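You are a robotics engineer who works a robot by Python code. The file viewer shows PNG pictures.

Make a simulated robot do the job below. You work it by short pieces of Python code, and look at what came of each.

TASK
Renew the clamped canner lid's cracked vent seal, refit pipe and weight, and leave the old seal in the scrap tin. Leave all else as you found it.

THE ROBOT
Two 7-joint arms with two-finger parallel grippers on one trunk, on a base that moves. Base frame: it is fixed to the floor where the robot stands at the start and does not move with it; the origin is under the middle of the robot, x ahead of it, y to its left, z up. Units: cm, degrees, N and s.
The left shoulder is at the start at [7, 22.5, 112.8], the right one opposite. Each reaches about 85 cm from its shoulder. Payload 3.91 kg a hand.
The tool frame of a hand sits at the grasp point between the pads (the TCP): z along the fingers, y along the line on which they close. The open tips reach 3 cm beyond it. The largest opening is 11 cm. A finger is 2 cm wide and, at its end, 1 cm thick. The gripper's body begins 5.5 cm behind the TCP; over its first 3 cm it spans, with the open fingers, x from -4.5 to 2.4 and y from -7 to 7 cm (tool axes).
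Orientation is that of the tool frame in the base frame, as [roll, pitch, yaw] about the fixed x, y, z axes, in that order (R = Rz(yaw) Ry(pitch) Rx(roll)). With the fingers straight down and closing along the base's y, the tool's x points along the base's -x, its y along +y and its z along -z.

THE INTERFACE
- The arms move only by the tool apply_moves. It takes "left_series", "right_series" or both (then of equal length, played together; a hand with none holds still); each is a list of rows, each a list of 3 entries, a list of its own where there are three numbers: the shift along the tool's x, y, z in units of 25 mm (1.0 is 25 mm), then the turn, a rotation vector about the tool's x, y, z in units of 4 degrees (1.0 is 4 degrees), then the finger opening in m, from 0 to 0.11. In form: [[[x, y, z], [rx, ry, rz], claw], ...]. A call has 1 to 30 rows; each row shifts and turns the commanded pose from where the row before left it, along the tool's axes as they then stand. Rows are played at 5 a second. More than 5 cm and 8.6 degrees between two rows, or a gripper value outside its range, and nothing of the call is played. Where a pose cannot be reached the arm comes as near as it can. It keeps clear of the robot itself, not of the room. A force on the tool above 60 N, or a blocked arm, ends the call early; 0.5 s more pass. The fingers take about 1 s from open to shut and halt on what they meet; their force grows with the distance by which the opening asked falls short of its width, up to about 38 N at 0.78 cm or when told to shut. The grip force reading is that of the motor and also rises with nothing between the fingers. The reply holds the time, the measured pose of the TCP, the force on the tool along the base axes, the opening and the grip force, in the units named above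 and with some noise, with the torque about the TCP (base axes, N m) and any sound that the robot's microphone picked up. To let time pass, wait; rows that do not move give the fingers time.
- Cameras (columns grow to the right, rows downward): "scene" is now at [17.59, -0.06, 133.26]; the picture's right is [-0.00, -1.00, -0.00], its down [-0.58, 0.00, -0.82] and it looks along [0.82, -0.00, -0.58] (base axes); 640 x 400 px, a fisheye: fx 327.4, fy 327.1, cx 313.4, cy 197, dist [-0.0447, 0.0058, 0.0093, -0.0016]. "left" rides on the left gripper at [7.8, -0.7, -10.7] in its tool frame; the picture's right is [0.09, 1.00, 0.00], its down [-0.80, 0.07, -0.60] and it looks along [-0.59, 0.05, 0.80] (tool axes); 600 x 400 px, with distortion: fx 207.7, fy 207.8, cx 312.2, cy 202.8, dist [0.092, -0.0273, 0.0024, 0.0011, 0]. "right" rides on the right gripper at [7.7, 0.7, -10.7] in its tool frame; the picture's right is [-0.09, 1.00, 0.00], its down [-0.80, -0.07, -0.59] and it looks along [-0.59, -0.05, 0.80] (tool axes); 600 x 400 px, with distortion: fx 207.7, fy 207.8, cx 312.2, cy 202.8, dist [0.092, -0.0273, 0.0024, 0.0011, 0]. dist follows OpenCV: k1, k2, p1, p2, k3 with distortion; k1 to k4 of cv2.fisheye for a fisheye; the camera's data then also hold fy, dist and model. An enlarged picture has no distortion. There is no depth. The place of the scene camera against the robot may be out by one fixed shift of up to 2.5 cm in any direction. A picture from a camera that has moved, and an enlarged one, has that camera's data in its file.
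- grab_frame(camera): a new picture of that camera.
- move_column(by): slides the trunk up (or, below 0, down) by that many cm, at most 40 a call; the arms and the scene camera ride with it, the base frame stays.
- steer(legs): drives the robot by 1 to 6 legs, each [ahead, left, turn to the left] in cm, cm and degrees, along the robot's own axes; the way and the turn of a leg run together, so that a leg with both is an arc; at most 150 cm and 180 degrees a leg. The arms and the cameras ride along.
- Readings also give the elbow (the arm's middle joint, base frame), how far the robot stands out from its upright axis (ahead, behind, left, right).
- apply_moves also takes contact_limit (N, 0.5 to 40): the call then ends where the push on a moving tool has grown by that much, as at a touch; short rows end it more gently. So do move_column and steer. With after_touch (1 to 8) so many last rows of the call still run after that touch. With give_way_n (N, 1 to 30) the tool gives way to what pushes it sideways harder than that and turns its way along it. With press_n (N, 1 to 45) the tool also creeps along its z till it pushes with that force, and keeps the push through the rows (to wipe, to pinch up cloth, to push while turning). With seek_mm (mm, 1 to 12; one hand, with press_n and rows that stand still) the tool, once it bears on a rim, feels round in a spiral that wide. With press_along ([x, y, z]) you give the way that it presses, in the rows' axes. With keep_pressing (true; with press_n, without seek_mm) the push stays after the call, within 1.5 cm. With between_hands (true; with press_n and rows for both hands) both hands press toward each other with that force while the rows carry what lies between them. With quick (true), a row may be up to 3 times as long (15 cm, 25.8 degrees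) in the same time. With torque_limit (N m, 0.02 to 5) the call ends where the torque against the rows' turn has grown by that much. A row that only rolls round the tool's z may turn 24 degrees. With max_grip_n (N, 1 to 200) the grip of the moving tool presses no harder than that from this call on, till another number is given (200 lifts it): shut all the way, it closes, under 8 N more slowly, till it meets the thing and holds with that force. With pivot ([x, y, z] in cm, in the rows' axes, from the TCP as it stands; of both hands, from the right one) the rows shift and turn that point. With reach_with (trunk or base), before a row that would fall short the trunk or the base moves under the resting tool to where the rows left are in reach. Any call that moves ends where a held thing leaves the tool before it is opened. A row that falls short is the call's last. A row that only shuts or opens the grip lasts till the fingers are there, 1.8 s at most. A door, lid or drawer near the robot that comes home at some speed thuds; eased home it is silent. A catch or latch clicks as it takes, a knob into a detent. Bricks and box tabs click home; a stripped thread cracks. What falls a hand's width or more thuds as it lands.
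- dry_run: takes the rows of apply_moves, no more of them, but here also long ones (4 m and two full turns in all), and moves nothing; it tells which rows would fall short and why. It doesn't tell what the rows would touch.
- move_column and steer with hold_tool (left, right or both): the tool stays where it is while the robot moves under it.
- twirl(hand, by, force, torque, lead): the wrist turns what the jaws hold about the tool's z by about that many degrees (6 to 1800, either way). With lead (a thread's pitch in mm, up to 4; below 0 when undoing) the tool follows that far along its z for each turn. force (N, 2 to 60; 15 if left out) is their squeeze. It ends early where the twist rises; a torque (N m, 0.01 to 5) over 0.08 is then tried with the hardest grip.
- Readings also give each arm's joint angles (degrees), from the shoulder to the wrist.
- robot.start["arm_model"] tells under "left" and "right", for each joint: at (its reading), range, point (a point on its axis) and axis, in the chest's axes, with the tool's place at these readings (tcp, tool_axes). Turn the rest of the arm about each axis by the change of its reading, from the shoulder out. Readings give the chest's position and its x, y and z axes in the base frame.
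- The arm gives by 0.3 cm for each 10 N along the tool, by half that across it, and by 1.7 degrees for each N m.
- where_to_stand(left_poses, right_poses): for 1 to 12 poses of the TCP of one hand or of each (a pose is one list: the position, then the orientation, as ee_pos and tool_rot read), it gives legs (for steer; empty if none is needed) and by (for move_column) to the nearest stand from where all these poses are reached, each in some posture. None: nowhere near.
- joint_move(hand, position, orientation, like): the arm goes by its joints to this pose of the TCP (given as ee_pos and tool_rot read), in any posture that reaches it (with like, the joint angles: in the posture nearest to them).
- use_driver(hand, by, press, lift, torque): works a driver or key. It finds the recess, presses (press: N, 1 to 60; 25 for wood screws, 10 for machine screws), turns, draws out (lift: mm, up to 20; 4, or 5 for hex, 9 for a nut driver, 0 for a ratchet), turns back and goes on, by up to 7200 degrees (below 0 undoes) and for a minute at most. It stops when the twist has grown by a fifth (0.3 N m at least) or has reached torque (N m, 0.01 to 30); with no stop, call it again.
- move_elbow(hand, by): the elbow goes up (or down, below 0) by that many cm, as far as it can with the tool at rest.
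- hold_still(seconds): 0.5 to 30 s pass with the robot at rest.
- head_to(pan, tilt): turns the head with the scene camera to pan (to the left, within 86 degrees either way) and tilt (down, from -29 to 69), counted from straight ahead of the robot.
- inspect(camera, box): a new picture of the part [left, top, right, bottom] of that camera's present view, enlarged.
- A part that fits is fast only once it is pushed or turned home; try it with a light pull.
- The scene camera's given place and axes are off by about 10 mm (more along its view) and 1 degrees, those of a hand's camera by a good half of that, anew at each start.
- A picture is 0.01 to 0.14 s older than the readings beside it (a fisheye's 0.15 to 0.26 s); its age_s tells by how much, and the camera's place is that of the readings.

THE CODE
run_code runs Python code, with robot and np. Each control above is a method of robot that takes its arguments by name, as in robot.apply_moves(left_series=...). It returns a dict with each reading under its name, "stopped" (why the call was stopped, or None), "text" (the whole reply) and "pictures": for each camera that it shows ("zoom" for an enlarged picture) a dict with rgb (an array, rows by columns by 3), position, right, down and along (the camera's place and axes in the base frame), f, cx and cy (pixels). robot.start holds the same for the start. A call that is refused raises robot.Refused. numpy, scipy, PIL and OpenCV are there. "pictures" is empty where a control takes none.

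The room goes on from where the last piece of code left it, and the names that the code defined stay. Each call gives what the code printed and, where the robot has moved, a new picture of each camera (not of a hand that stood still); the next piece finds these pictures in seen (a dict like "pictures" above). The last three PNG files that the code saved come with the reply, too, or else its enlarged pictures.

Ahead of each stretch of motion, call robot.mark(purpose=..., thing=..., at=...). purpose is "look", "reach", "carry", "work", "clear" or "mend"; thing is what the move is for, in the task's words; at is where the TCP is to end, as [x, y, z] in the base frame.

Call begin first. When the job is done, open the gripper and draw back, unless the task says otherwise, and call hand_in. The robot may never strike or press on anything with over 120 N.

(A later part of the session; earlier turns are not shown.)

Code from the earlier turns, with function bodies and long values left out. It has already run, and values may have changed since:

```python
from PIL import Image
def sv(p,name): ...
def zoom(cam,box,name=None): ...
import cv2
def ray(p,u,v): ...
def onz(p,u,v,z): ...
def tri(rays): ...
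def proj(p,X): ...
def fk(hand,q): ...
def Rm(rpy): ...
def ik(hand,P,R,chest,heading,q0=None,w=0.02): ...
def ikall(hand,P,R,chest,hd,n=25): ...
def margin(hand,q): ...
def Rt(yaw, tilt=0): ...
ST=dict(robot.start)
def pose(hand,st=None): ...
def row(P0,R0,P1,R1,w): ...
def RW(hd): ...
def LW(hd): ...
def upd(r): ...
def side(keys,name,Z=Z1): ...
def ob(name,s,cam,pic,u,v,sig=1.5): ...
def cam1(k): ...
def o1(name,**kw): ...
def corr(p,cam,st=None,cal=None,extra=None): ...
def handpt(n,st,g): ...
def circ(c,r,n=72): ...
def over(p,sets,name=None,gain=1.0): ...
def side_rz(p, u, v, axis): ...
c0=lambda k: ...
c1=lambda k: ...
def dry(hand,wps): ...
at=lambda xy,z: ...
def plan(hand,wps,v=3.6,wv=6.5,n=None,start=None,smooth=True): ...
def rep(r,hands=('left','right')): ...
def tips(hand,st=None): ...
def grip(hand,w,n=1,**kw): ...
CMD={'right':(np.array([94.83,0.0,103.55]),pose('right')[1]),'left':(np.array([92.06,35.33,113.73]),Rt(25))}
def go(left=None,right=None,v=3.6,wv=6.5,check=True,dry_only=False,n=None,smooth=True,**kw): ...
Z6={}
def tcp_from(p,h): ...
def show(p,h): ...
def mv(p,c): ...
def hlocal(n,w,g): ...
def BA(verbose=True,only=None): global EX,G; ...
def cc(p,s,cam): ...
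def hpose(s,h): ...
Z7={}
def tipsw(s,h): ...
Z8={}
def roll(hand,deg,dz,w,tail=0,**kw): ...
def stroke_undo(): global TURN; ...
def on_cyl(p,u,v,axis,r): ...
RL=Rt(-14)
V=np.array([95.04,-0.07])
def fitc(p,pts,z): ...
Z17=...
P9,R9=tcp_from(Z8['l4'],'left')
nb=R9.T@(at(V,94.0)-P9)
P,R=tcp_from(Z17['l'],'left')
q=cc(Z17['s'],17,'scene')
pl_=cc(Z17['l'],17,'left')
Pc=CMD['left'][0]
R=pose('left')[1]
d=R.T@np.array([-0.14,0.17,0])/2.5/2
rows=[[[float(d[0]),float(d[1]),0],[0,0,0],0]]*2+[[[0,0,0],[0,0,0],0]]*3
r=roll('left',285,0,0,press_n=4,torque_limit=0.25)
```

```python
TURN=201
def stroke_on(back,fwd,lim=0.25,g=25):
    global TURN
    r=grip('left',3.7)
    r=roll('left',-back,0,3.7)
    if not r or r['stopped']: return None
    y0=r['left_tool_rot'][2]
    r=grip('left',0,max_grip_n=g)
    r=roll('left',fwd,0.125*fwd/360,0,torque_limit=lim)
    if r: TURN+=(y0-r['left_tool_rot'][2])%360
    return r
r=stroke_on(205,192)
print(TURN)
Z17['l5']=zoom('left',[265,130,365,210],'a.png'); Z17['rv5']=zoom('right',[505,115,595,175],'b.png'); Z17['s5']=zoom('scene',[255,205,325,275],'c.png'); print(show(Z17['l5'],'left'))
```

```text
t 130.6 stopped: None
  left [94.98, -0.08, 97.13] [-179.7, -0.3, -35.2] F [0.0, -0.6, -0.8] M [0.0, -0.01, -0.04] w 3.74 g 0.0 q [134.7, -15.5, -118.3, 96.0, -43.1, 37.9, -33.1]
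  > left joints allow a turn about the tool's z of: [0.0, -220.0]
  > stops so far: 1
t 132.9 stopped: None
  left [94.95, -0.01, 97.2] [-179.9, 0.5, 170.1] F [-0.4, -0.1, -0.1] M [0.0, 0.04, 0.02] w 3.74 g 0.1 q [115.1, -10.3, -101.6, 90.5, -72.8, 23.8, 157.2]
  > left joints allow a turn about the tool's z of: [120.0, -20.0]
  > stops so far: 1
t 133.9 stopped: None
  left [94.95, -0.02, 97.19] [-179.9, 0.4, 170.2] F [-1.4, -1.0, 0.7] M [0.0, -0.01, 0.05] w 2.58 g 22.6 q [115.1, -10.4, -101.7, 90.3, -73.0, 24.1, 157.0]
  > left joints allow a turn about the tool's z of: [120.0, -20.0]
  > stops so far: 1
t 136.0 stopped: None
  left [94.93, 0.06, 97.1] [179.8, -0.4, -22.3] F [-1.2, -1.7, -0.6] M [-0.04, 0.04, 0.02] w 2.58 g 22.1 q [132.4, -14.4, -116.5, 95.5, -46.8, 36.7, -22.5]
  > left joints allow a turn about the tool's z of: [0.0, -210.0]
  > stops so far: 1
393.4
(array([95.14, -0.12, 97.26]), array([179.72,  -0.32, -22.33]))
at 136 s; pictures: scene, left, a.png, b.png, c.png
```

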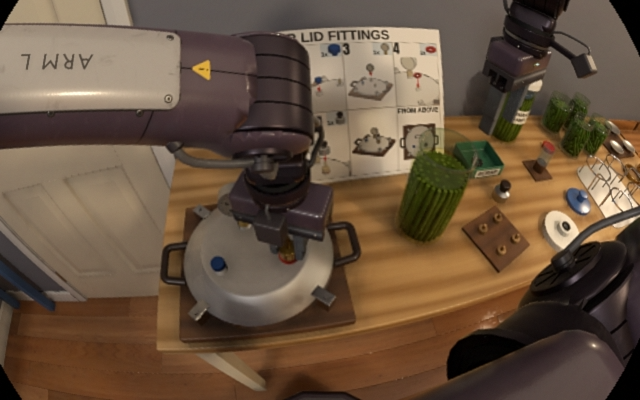

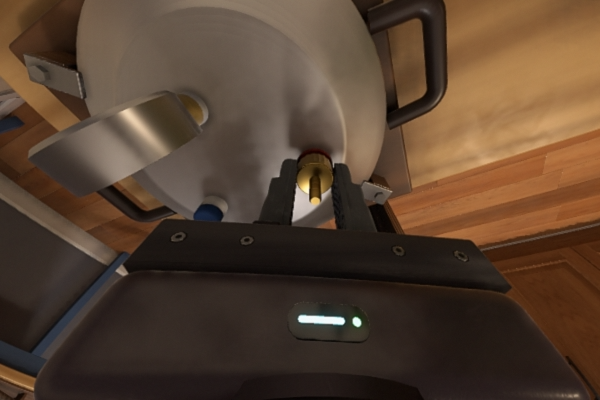

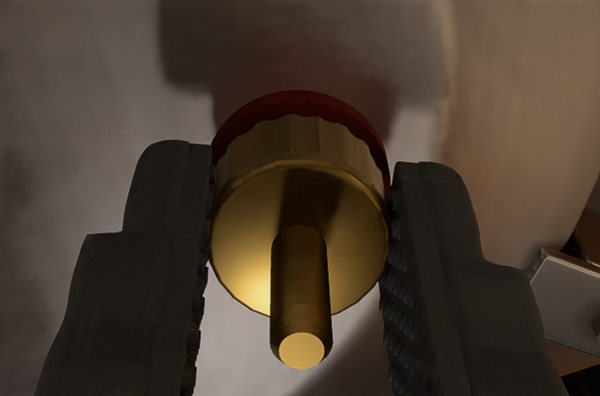

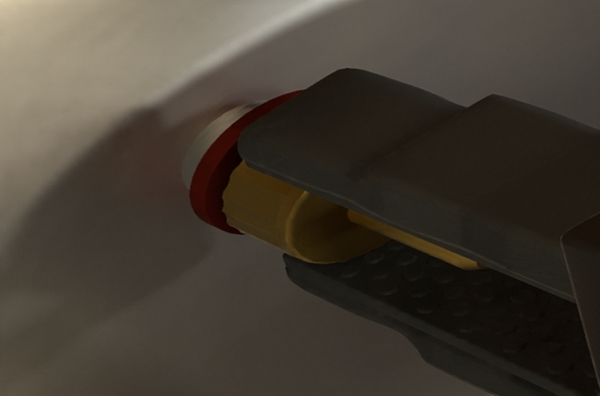

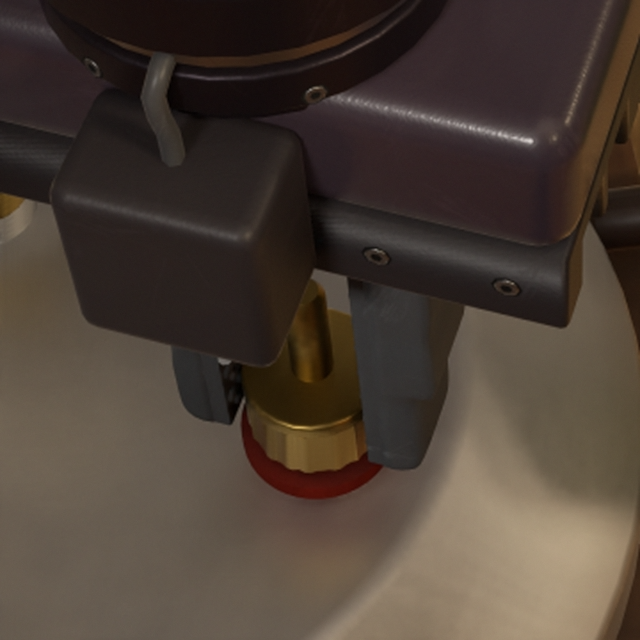

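```python
def stroke_on(back,fwd,lim=0.25,g=25,dz=0):
    global TURN
    r=grip('left',3.7)
    r=roll('left',-back,dz,3.7)
    if not r or r['stopped']: return None
    y0=r['left_tool_rot'][2]
    r=grip('left',0,max_grip_n=g)
    r=roll('left',fwd,0.125*fwd/360,0,torque_limit=lim)
    if r: TURN+=(y0-r['left_tool_rot'][2])%360
    return r
for i in range(3):
    r=stroke_on(192,192,dz=0.15 if i==0 else 0)
    if not r or r['stopped']: break
print(TURN)
Z17['l6']=zoom('left',[265,130,365,210],'a.png'); Z17['rv6']=zoom('right',[505,115,595,175],'b.png'); Z17['s6']=zoom('scene',[255,205,325,275],'c.png'); print(show(Z17['l6'],'left'))
```

```text
t 136.9 stopped: None
  left [94.96, 0.12, 97.02] [179.8, -0.4, -22.1] F [0.4, 0.0, -0.1] M [0.02, 0.0, 0.01] w 3.66 g 0.1 q [132.4, -14.3, -116.5, 95.6, -46.9, 36.6, -22.3]
  > left joints allow a turn about the tool's z of: [0.0, -210.0]
  > stops so far: 1
t 138.9 stopped: None
  left [94.99, 0.16, 96.87] [-179.7, 0.6, 170.0] F [0.1, 0.1, 0.8] M [-0.03, 0.01, 0.0] w 3.66 g 0.0 q [115.0, -10.0, -102.3, 91.0, -72.1, 23.6, 157.4]
  > left joints allow a turn about the tool's z of: [120.0, -20.0]
  > stops so far: 1
t 139.8 stopped: None
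  left [94.96, 0.06, 97.0] [-179.8, 0.3, 170.0] F [-1.4, -2.6, 1.7] M [0.04, -0.03, 0.02] w 2.63 g 22.2 q [114.9, -10.2, -102.2, 90.7, -72.2, 24.0, 157.2]
  > left joints allow a turn about the tool's z of: [120.0, -20.0]
  > stops so far: 1
t 141.9 stopped: None
  left [95.04, 0.08, 96.9] [179.8, -0.3, -22.4] F [1.7, -3.0, -0.5] M [-0.03, -0.02, 0.03] w 2.63 g 21.6 q [132.2, -14.7, -117.0, 95.5, -46.1, 36.4, -22.2]
  > left joints allow a turn about the tool's z of: [0.0, -210.0]
  > stops so far: 1
t 142.8 stopped: None
  left [95.01, 0.1, 96.75] [179.7, -0.2, -21.9] F [-0.7, 0.3, 0.1] M [0.01, 0.02, 0.0] w 3.73 g 0.1 q [132.2, -14.7, -117.1, 95.5, -46.3, 36.5, -22.0]
  > left joints allow a turn about the tool's z of: [0.0, -210.0]
  > stops so far: 1
t 144.9 stopped: None
  left [95.05, 0.04, 96.86] [-179.9, 0.6, 169.9] F [-0.5, 0.2, -0.7] M [0.01, -0.03, 0.0] w 3.73 g 0.0 q [114.5, -10.3, -101.7, 90.5, -72.9, 23.3, 157.0]
  > left joints allow a turn about the tool's z of: [120.0, -20.0]
  > stops so far: 1
t 145.8 stopped: None
  left [94.96, -0.1, 96.78] [180.0, 0.3, 170.1] F [1.7, -1.8, 0.0] M [0.0, -0.01, 0.05] w 2.62 g 21.9 q [114.4, -10.5, -101.8, 90.3, -73.0, 23.4, 157.0]
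  > left joints allow a turn about the tool's z of: [120.0, -20.0]
  > stops so far: 1
t 147.9 stopped: None
  left [95.04, 0.05, 96.68] [179.7, -0.6, -22.3] F [1.3, -1.4, -0.6] M [0.0, 0.03, 0.02] w 2.61 g 21.4 q [132.6, -14.6, -117.2, 96.1, -45.4, 36.1, -21.5]
  > left joints allow a turn about the tool's z of: [0.0, -210.0]
  > stops so far: 1
t 148.6 stopped: None
  left [94.93, 0.15, 96.58] [179.8, -0.5, -21.8] F [0.1, -0.7, 0.0] M [-0.02, -0.01, -0.02] w 3.74 g 0.0 q [132.6, -14.6, -117.2, 96.0, -45.6, 36.2, -21.2]
  > left joints allow a turn about the tool's z of: [0.0, -210.0]
  > stops so far: 1
t 150.6 stopped: None
  left [95.23, 0.18, 96.72] [179.8, 0.1, 170.1] F [0.9, 0.1, 0.2] M [0.03, -0.03, -0.04] w 3.74 g 0.1 q [113.8, -10.5, -101.3, 89.9, -74.0, 22.9, 156.6]
  > left joints allow a turn about the tool's z of: [130.0, -20.0]
  > stops so far: 1
t 151.8 stopped: None
  left [95.1, -0.01, 96.69] [179.9, 0.6, 170.1] F [0.5, -1.4, 2.1] M [-0.02, 0.01, -0.02] w 2.63 g 22.2 q [113.8, -10.4, -101.1, 90.3, -73.9, 22.5, 156.8]
  > left joints allow a turn about the tool's z of: [130.0, -20.0]
  > stops so far: 1
t 153.9 stopped: None
  left [94.92, 0.08, 96.69] [179.8, -0.2, -22.3] F [-0.6, -2.9, 0.1] M [-0.1, 0.01, 0.01] w 2.63 g 21.9 q [131.8, -14.6, -116.7, 95.5, -46.8, 36.3, -22.6]
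  > left joints allow a turn about the tool's z of: [0.0, -210.0]
  > stops so far: 1
970.4
(array([95.05, -0.01, 96.64]), array([179.83,  -0.31, -22.34]))
at 154 s; pictures: scene, left, a.png, b.png, c.png
```

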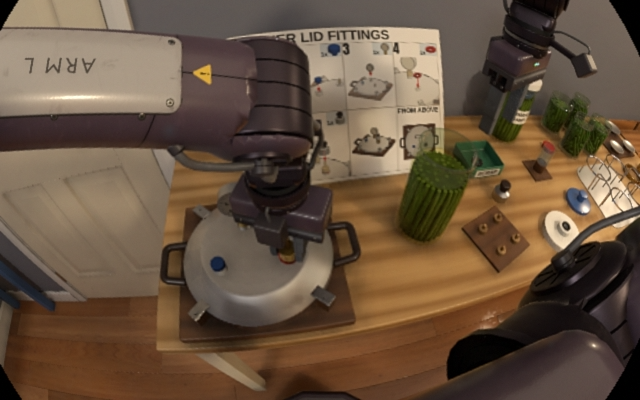

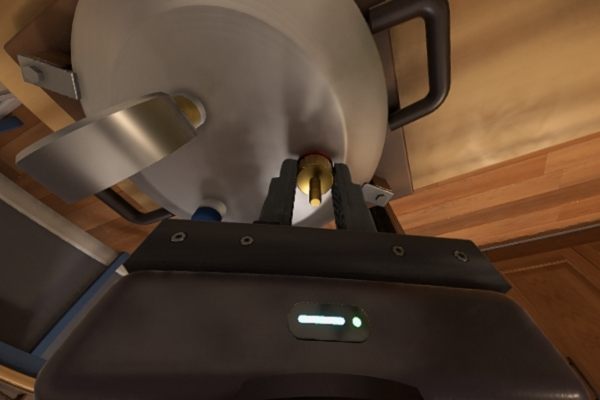

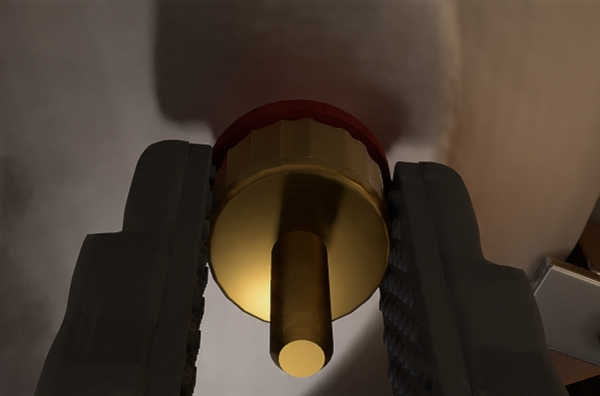

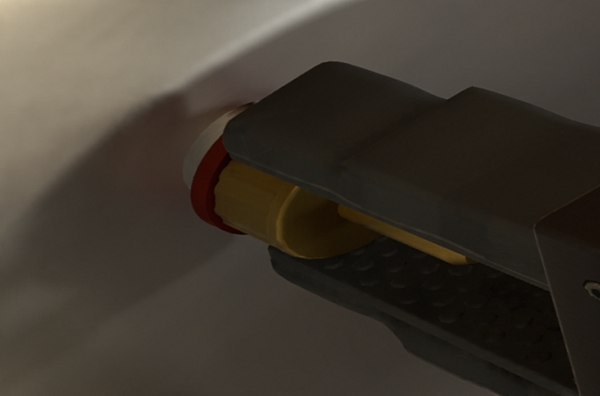

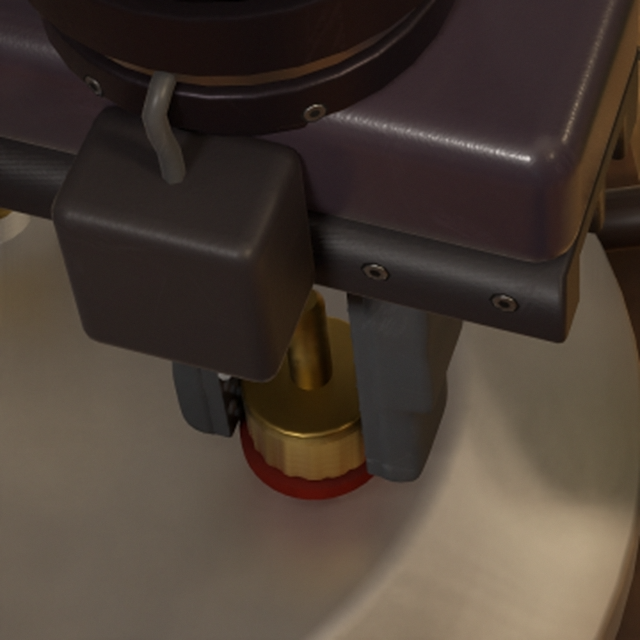

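```python
r=grip('left',3.7); r=roll('left',-192,-0.15,3.7); y0=r['left_tool_rot'][2]
r=grip('left',0,max_grip_n=32)
rows=[[[0,0,0.003/2.5],[0,0,3.0],0]]*16
r=upd(robot.apply_moves(left_series=rows,torque_limit=0.25)); rep(r,['left']); TURN+=(y0-r['left_tool_rot'][2])%360; print(TURN)
Z17['l7']=zoom('left',[265,130,365,210],'a.png'); Z17['rv7']=zoom('right',[505,115,595,175],'b.png'); Z17['s7']=zoom('scene',[255,205,325,275],'c.png'); print(show(Z17['l7'],'left'))
```

```text
t 154.8 stopped: None
  left [95.01, 0.21, 96.69] [179.9, -0.5, -22.0] F [-0.3, -0.4, -0.1] M [0.0, 0.04, 0.01] w 3.71 g 0.1 q [131.9, -14.5, -116.7, 95.6, -46.9, 36.0, -22.3]
  > left joints allow a turn about the tool's z of: [0.0, -210.0]
  > stops so far: 1
t 156.9 stopped: None
  left [94.8, -0.03, 96.78] [-179.9, 0.4, 170.3] F [0.5, 1.1, 0.0] M [0.01, 0.04, 0.01] w 3.71 g 0.1 q [115.1, -10.6, -102.4, 90.9, -71.9, 23.7, 158.1]
  > left joints allow a turn about the tool's z of: [110.0, -20.0]
  > stops so far: 1
t 157.8 stopped: None
  left [94.91, 0.04, 96.75] [180.0, 0.4, 169.9] F [0.2, 1.4, 1.8] M [0.03, -0.03, -0.03] w 2.63 g 29.6 q [115.2, -10.6, -102.5, 90.8, -72.0, 23.9, 157.6]
  > left joints allow a turn about the tool's z of: [110.0, -20.0]
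  > stops so far: 1
t 160.8 stopped: stopped in row 13 (left hand): the torque grew by the amount asked; the commanded pose is now the measured one
  left [94.98, -0.02, 96.74] [179.6, -0.2, 33.9] F [1.4, 2.0, -0.8] M [-0.02, -0.11, -0.18] w 2.58 g 27.7 q [131.0, -14.4, -115.8, 95.2, -48.6, 35.6, 33.0]
  > left joints allow a turn about the tool's z of: [0.0, -150.0]
  > stops so far: 1
  > stopped in row 13 (left hand): the torque grew by the amount asked; the commanded pose is now the measured one
1106.8
(array([95.12, -0.17, 96.8 ]), array([179.62,  -0.18,  33.97]))
at 161 s; pictures: scene, left, a.png, b.png, c.png
```

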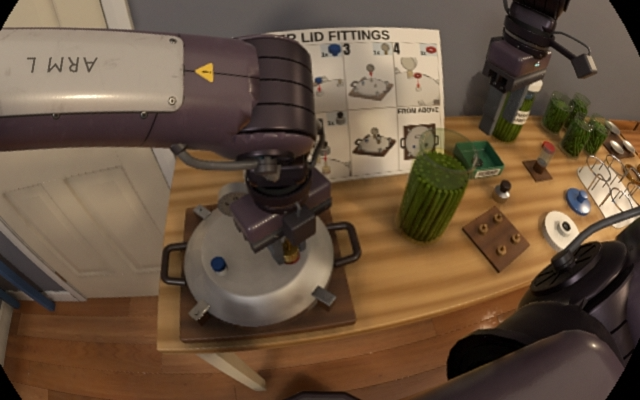

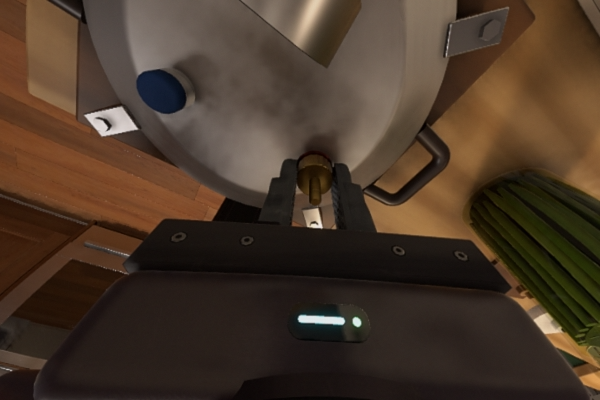

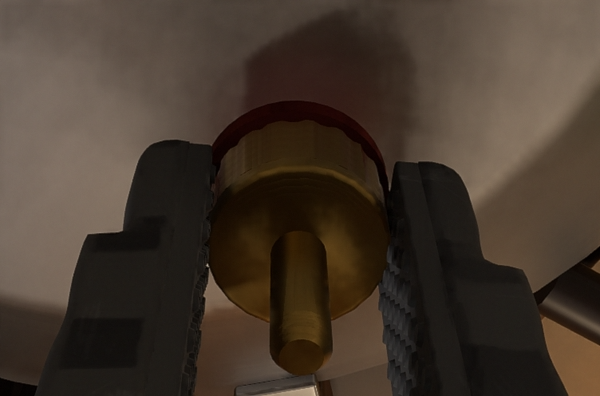

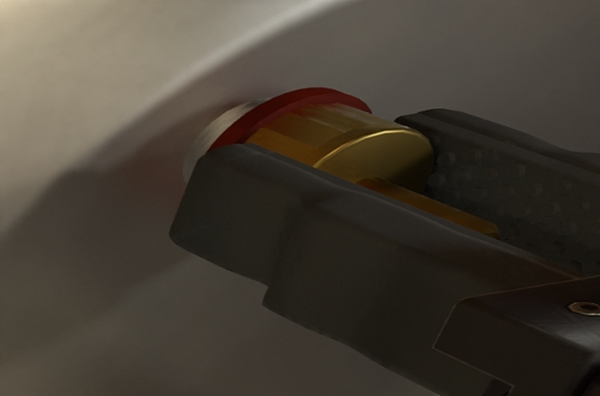

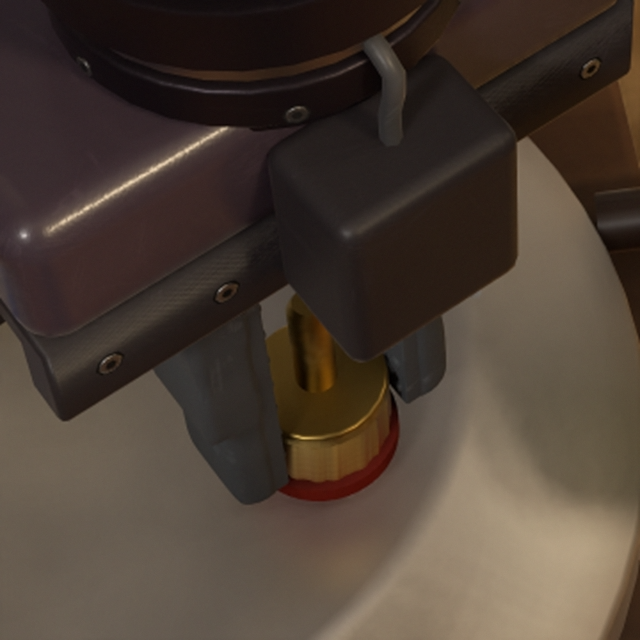

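```python
y0=ST['left_tool_rot'][2]
rows=[[[0,0,0],[0,0,0.5],0]]*15
r=upd(robot.apply_moves(left_series=rows,torque_limit=0.55,max_grip_n=200)); rep(r,['left']); print('turned',(y0-r['left_tool_rot'][2]))
Z17['l8']=zoom('left',[265,130,365,210]); Z17['s8']=zoom('scene',[255,205,325,275])
Image.fromarray(np.hstack([Z17[k]['rgb'][280:520,200:460] for k in('s7','s8')])).resize((1300,600),Image.LANCZOS).save('a.png')
Image.fromarray(np.clip(np.hstack([Z17[k]['rgb'][70:270,170:430] for k in('l7','l8')])*2.5,0,255).astype(np.uint8)).resize((1300,500),Image.LANCZOS).save('b.png')
```

```text
t 165.7 stopped: None
  left [94.94, -0.03, 96.74] [179.8, -0.4, 4.9] F [-0.2, 0.9, -0.7] M [0.07, 0.0, 0.24] w 2.63 g 37.7 q [131.2, -14.6, -116.0, 95.2, -48.2, 35.7, 4.2]
  > left joints allow a turn about the tool's z of: [0.0, -180.0]
  > stops so far: 1
turned 29.0
at 166 s; pictures: scene, left, a.png, b.png
```

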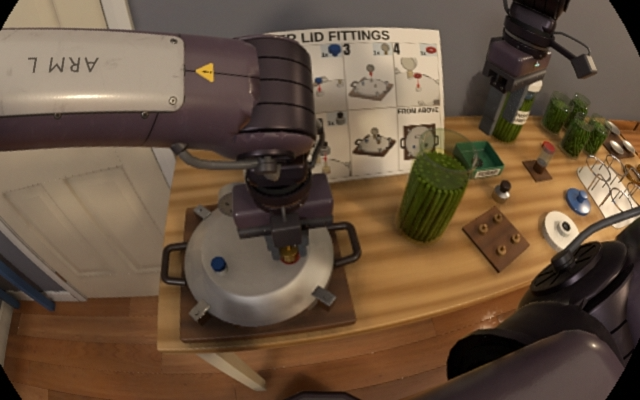

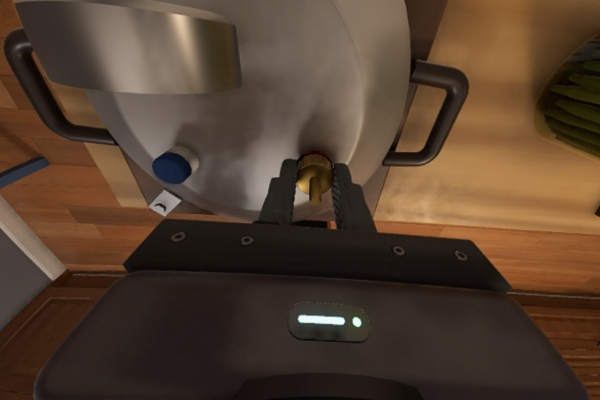

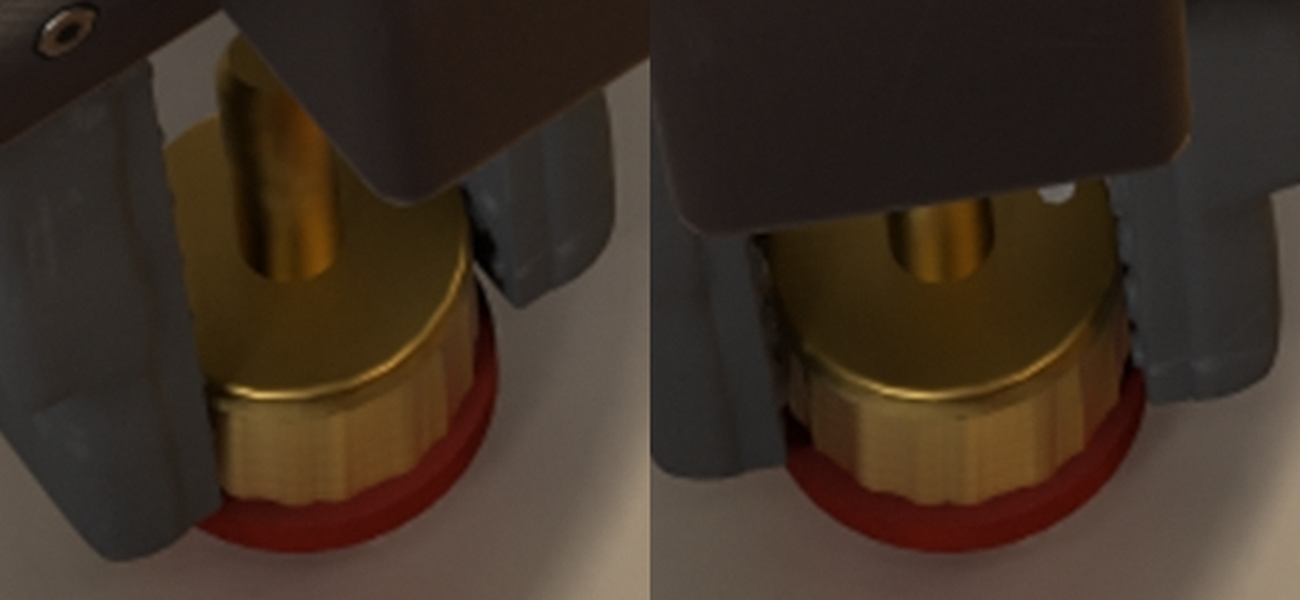

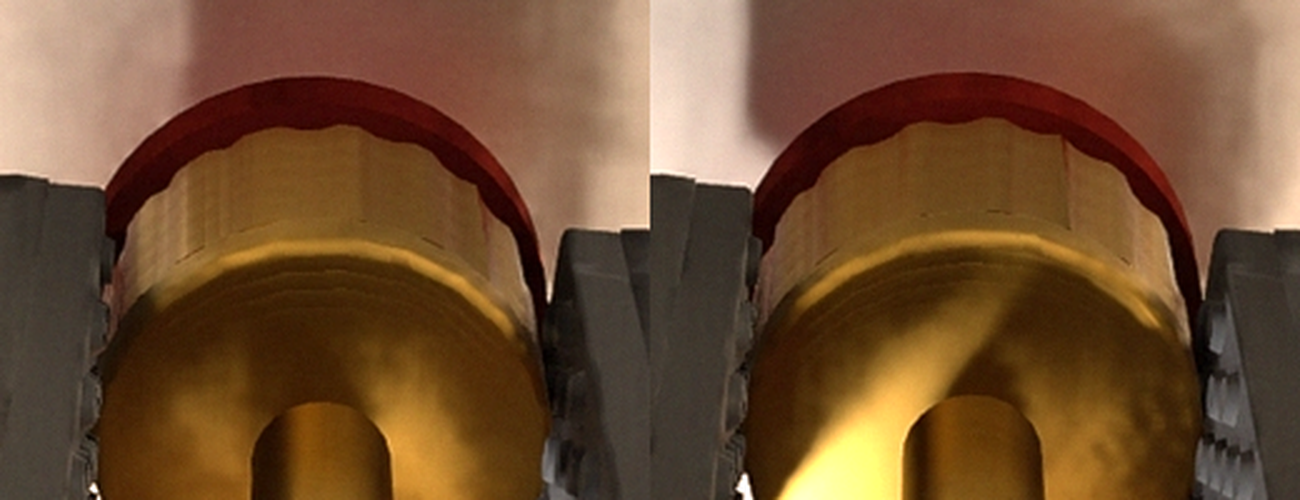

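```python
def unwrap(p,c,angs,zs,r=1.31):
    A,Zz=np.meshgrid(np.radians(angs),zs); X=np.stack([c[0]+r*np.cos(A),c[1]+r*np.sin(A),Zz],-1)-p['position']
    d=X@p['along']; u=p['cx']+p['f']*(X@p['right'])/d; v=p['cy']+p['f']*(X@p['down'])/d
    im=cv2.remap(p['rgb'],u.astype(np.float32),v.astype(np.float32),cv2.INTER_CUBIC).astype(float)
    return np.clip(im*110/im.mean(),0,255).astype(np.uint8)
zs=np.linspace(95.3,93.0,140); ims=[]
for k,uv in(('s7',(316,378)),('s8',(316,378))):
    p=corr(Z17[k],'scene'); c=onz(p,*uv,94.9); ims.append(unwrap(p,c,np.arange(120,250,0.1),zs))
Image.fromarray(np.vstack(ims)).save('a.png'); ims=[]
for k,uv in(('l7',(300,246)),('l8',(300,243))):
    p=corr(Z17[k],'left'); c=onz(p,*uv,94.9); ims.append(unwrap(p,c,np.arange(-50,80,0.1),zs))
Image.fromarray(np.vstack(ims)).save('b.png')
Z17['rv8']=zoom('right',[505,115,595,175])
Image.fromarray(np.clip(np.hstack([Z17[k]['rgb'][70:290,170:450] for k in('rv7','rv8')])*2.0,0,255).astype(np.uint8)).resize((1400,550),Image.LANCZOS).save('c.png')
```

```text
at 166 s; pictures: a.png, b.png, c.png
```

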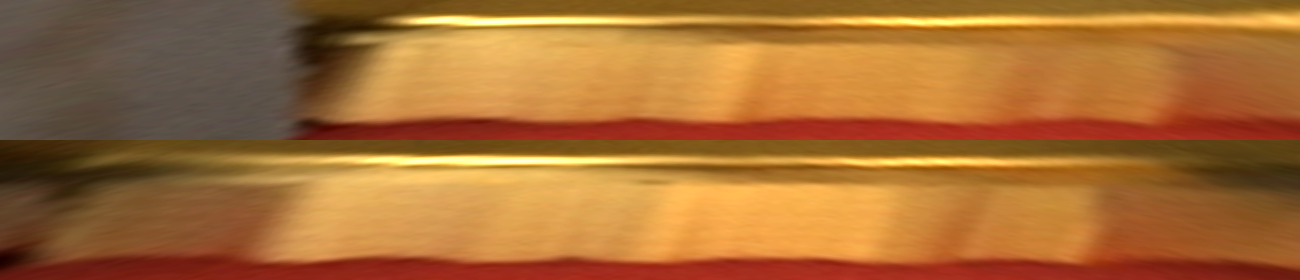

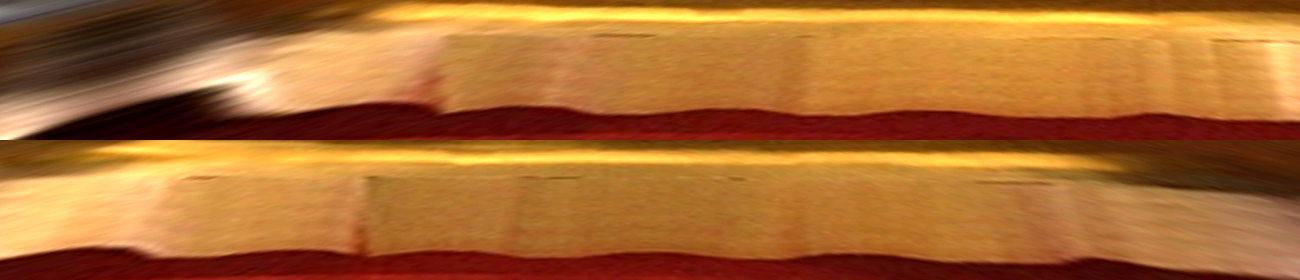

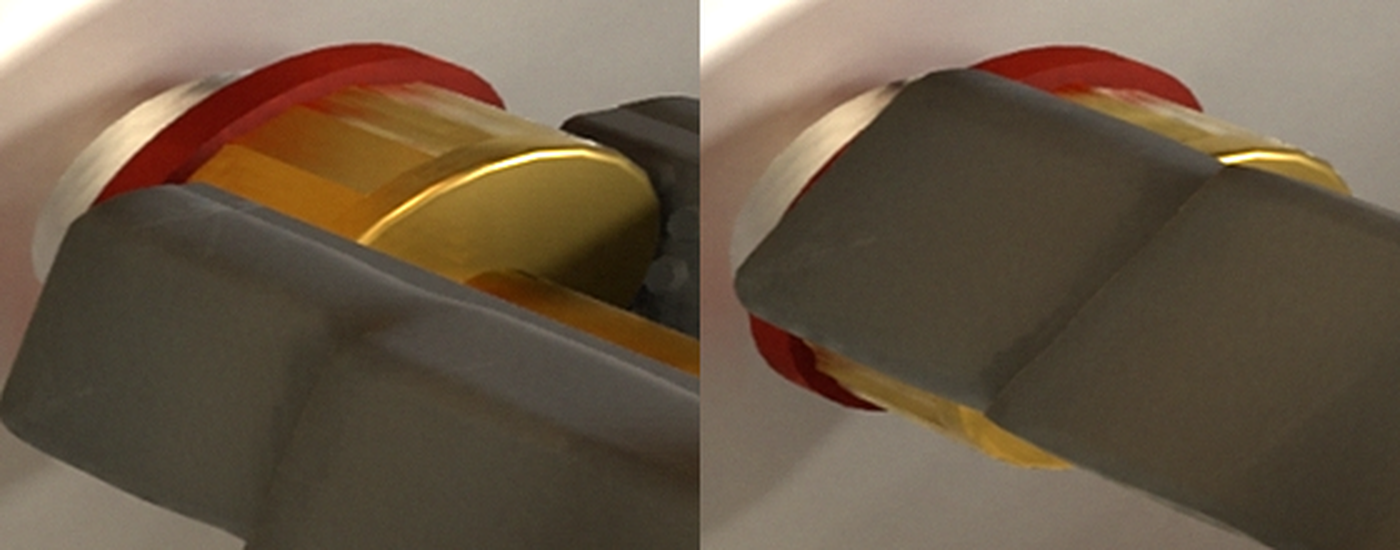

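```python
y0=ST['left_tool_rot'][2]
rows=[[[0,0,0],[0,0,1.0],0]]*14
print(robot.dry_run(left_series=rows)['text'][:150])
r=upd(robot.apply_moves(left_series=rows,torque_limit=0.25)); rep(r,['left']); print('turned',(y0-r['left_tool_rot'][2]))
Z17['l9']=zoom('left',[265,130,365,210]); Z17['s9']=zoom('scene',[255,205,325,275])
Image.fromarray(np.hstack([Z17[k]['rgb'][280:520,200:460] for k in('s8','s9')])).resize((1300,600),Image.LANCZOS).save('a.png')
Image.fromarray(np.clip(np.vstack([Z17[k]['rgb'][90:200,190:410] for k in('l7','l8','l9')])*2.5,0,255).astype(np.uint8)).resize((880,1320),Image.LANCZOS).save('b.png')
```

```text
every row is in reach
t 169.5 stopped: None
  left [94.97, -0.04, 96.77] [-179.8, -0.3, -50.9] F [0.0, -0.3, -1.1] M [0.04, 0.03, 0.36] w 2.57 g 38.1 q [131.6, -14.8, -116.4, 95.3, -47.4, 35.9, -51.2]
  > left joints allow a turn about the tool's z of: [0.0, -240.0]
  > stops so far: 1
turned 55.8
at 170 s; pictures: scene, left, a.png, b.png
```

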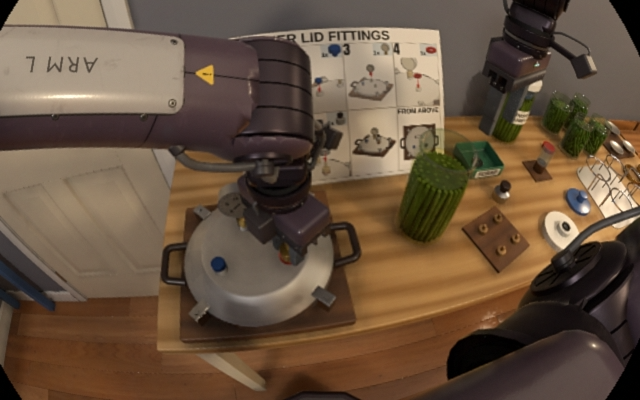

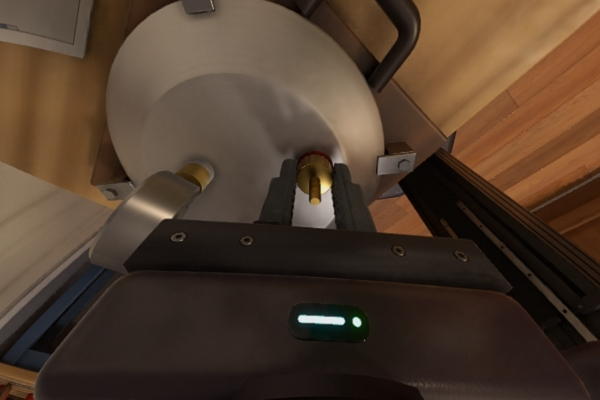

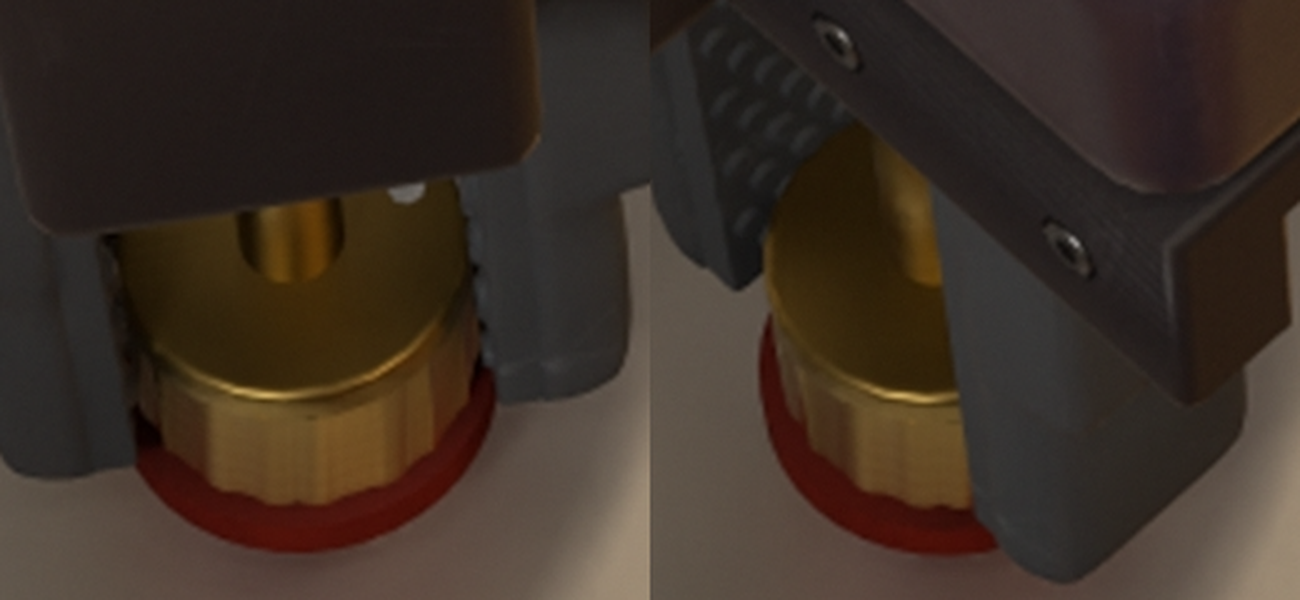

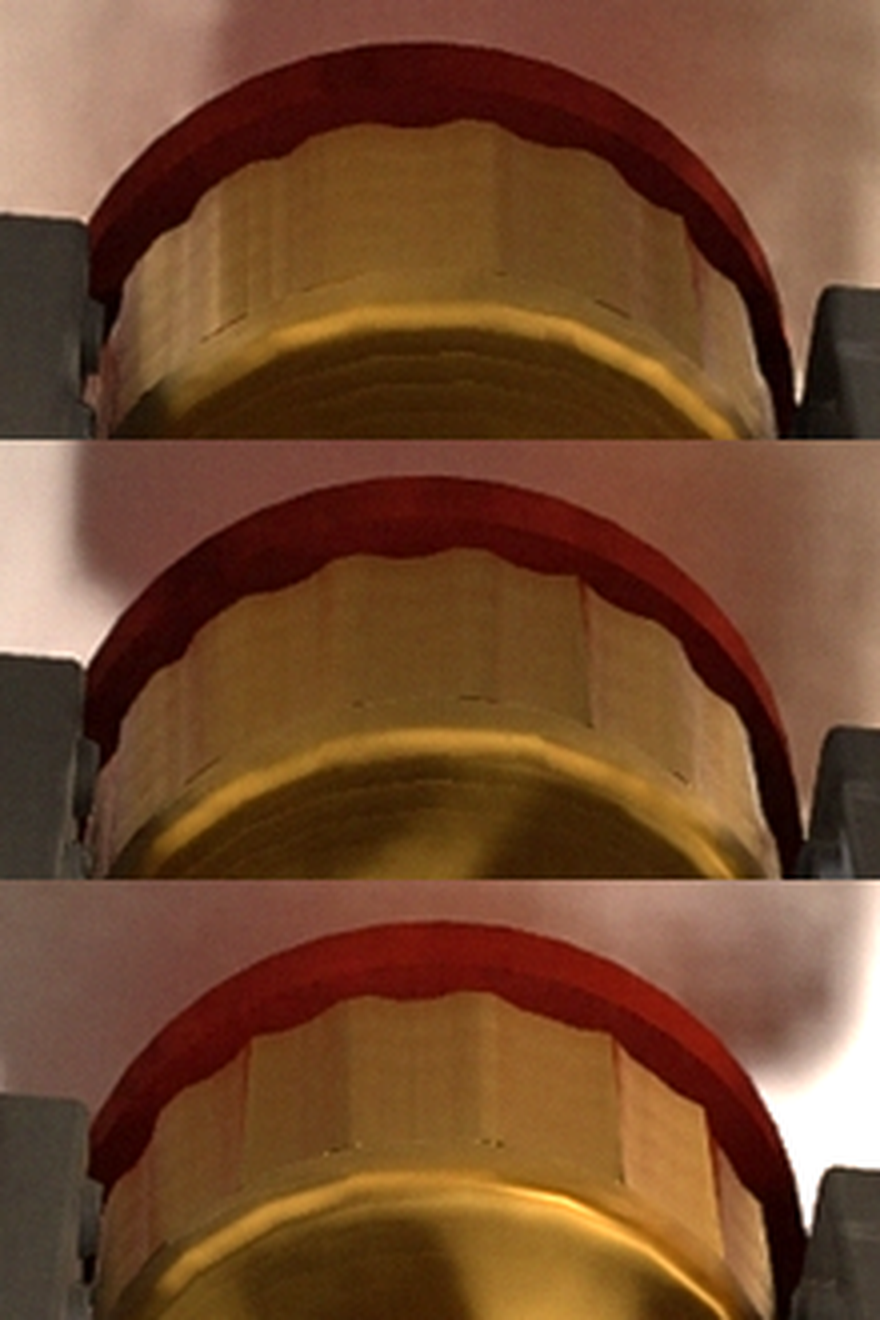

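```python
ims=[]
for k,uv in(('s7',(316,378)),('s8',(316,378)),('s9',(312,379))):
    p=corr(Z17[k],'scene'); c=onz(p,*uv,94.9); print(c); ims.append(unwrap(p,c,np.arange(105,235,0.1),zs))
Image.fromarray(np.vstack(ims)).resize((1300,840)).save('a.png'); ims=[]
for k,uv in(('l7',(300,246)),('l8',(300,243)),('l9',(301,244))):
    p=corr(Z17[k],'left'); c=onz(p,*uv,94.9); ims.append(unwrap(p,c,np.arange(-85,45,0.1),zs))
Image.fromarray(np.vstack(ims)).resize((1300,840)).save('b.png')
```

```text
[95.11 -0.   94.9 ]
[95.09  0.   94.9 ]
[95.13  0.06 94.9 ]
at 170 s; pictures: a.png, b.png
```

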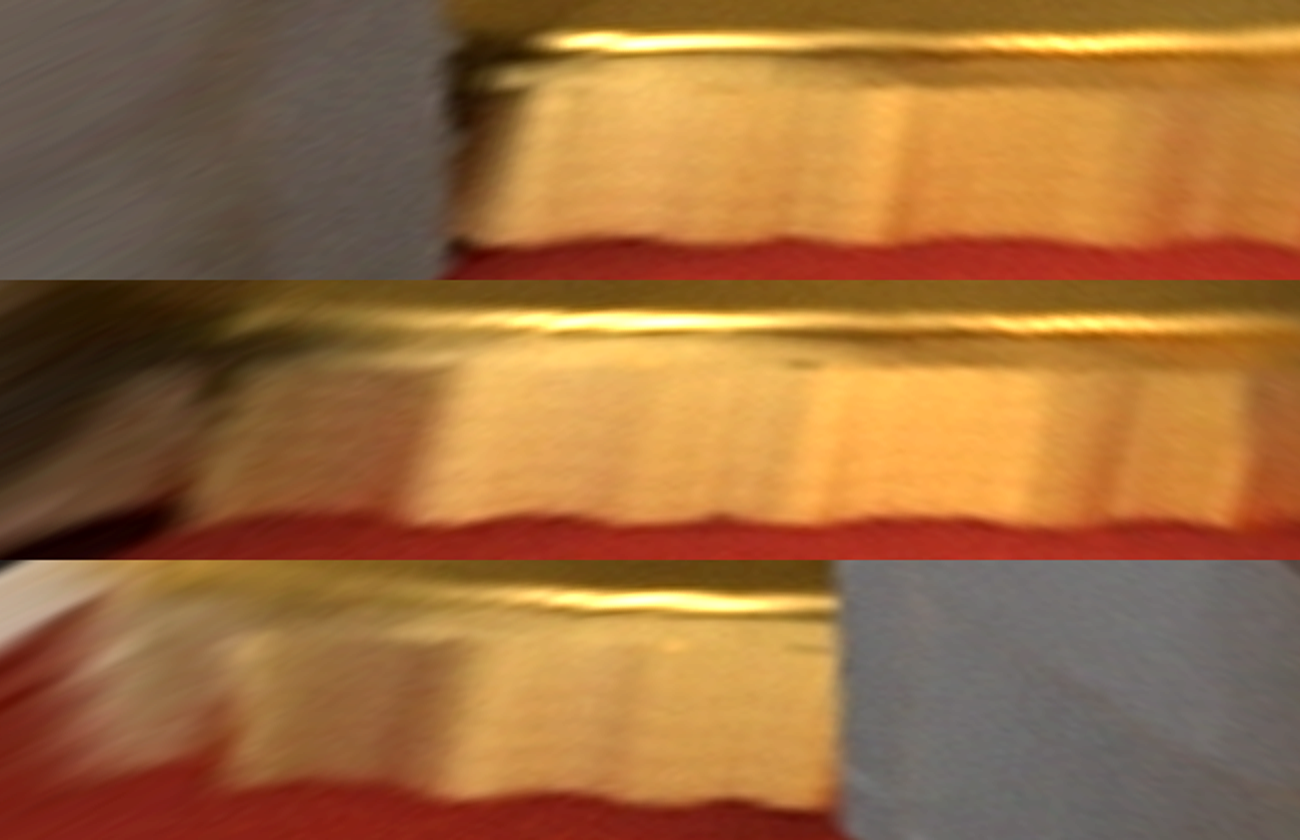

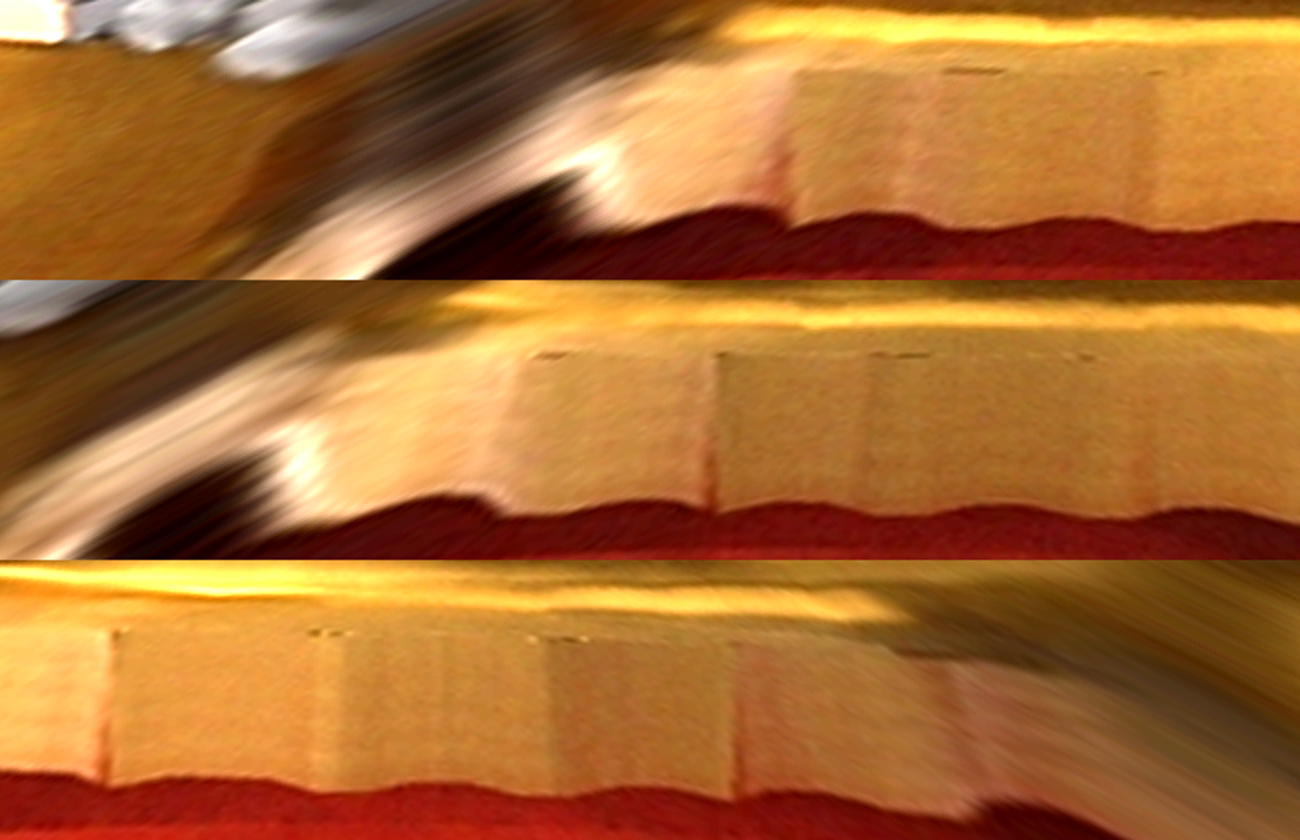

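```python
Wk,e=tri([ray(cc(Z7['rt'],7,'right'),247,78),ray(corr(Z6['r2'],'right'),295,307)]); print(Wk,e,onz(corr(Z6['r2'],'right'),295,307,90.4),onz(cc(Z7['rt'],7,'right'),247,78,90.4),show(Z6['r2'],'right'))
WC=(onz(corr(Z6['r2'],'right'),295,307,90.4)+onz(cc(Z7['rt'],7,'right'),247,78,90.4))/2
robot.mark(purpose='clear',thing='vent pipe',at=[89,27,108])
r=grip('left',4.4)
CMD['left']=pose('left'); Rl=CMD['left'][1]; P=CMD['left'][0]
CMD['right']=(tcp_from(Z17['rv8'],'right')[0],Rt(28))
robot.mark(purpose='reach',thing='weight',at=[float(WC[0]),float(WC[1]),89.7])
lw=[(P+[0,0,5.5],Rl,4.6),(np.array([93,5,107]),Rm([0,0,10])@Rl,5),(np.array([89,27,108]),Rm([0,0,40])@Rl,6)]
rw=[(np.array([107.7,-42,108]),Rt(13),6),(at(WC,97),Rt(5),6),(at(WC,89.8),Rt(5),5.6)]
r=go(left=lw,right=rw,v=3.0)
if r:
    Z18={}; Z18['r']=zoom('right',[245,132,385,225],'a.png'); Z18['s']=zoom('scene',[262,213,318,269],'b.png'); print(show(Z18['r'],'right'))
```

```text
[108.77 -44.41  90.33] [0.01, 0.01] [108.71 -44.41  90.4 ] [108.75 -44.4   90.4 ] (array([108.64, -44.47,  89.61]), array([ 179.67,    0.05, -175.24]))
t 170.5 stopped: None
  left [94.93, 0.01, 96.84] [-179.9, -0.4, -51.4] F [-0.4, -0.2, -0.4] M [-0.03, 0.03, -0.02] w 4.39 g 0.1 q [131.7, -14.8, -116.5, 95.2, -47.3, 36.2, -51.8]
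  > left joints allow a turn about the tool's z of: [0.0, -240.0]
  > stops so far: 1
t 174.1 stopped: None
  left [89.07, 26.94, 107.89] [179.9, -0.3, -11.6] F [0.0, 0.3, 0.1] M [0.05, 0.01, -0.02] w 6.08 g 0.1 q [147.1, 29.6, -127.2, 114.3, -65.7, 41.6, -48.9]
  right [109.03, -44.44, 89.91] [-179.9, -0.2, -175.2] F [-1.0, 0.6, 0.4] M [-0.02, 0.01, 0.01] w 5.64 g 0.1 q [14.8, 114.3, -44.0, 97.2, -59.7, 19.8, 110.3]
  > left joints allow a turn about the tool's z of: [130.0, -220.0]
  > right joints allow a turn about the tool's z of: [60.0, -310.0]
  > stops so far: 1
(array([109.  , -44.48,  90.  ]), array([-179.92,   -0.18, -175.18]))
at 174 s; pictures: scene, right, left, a.png, b.png
```

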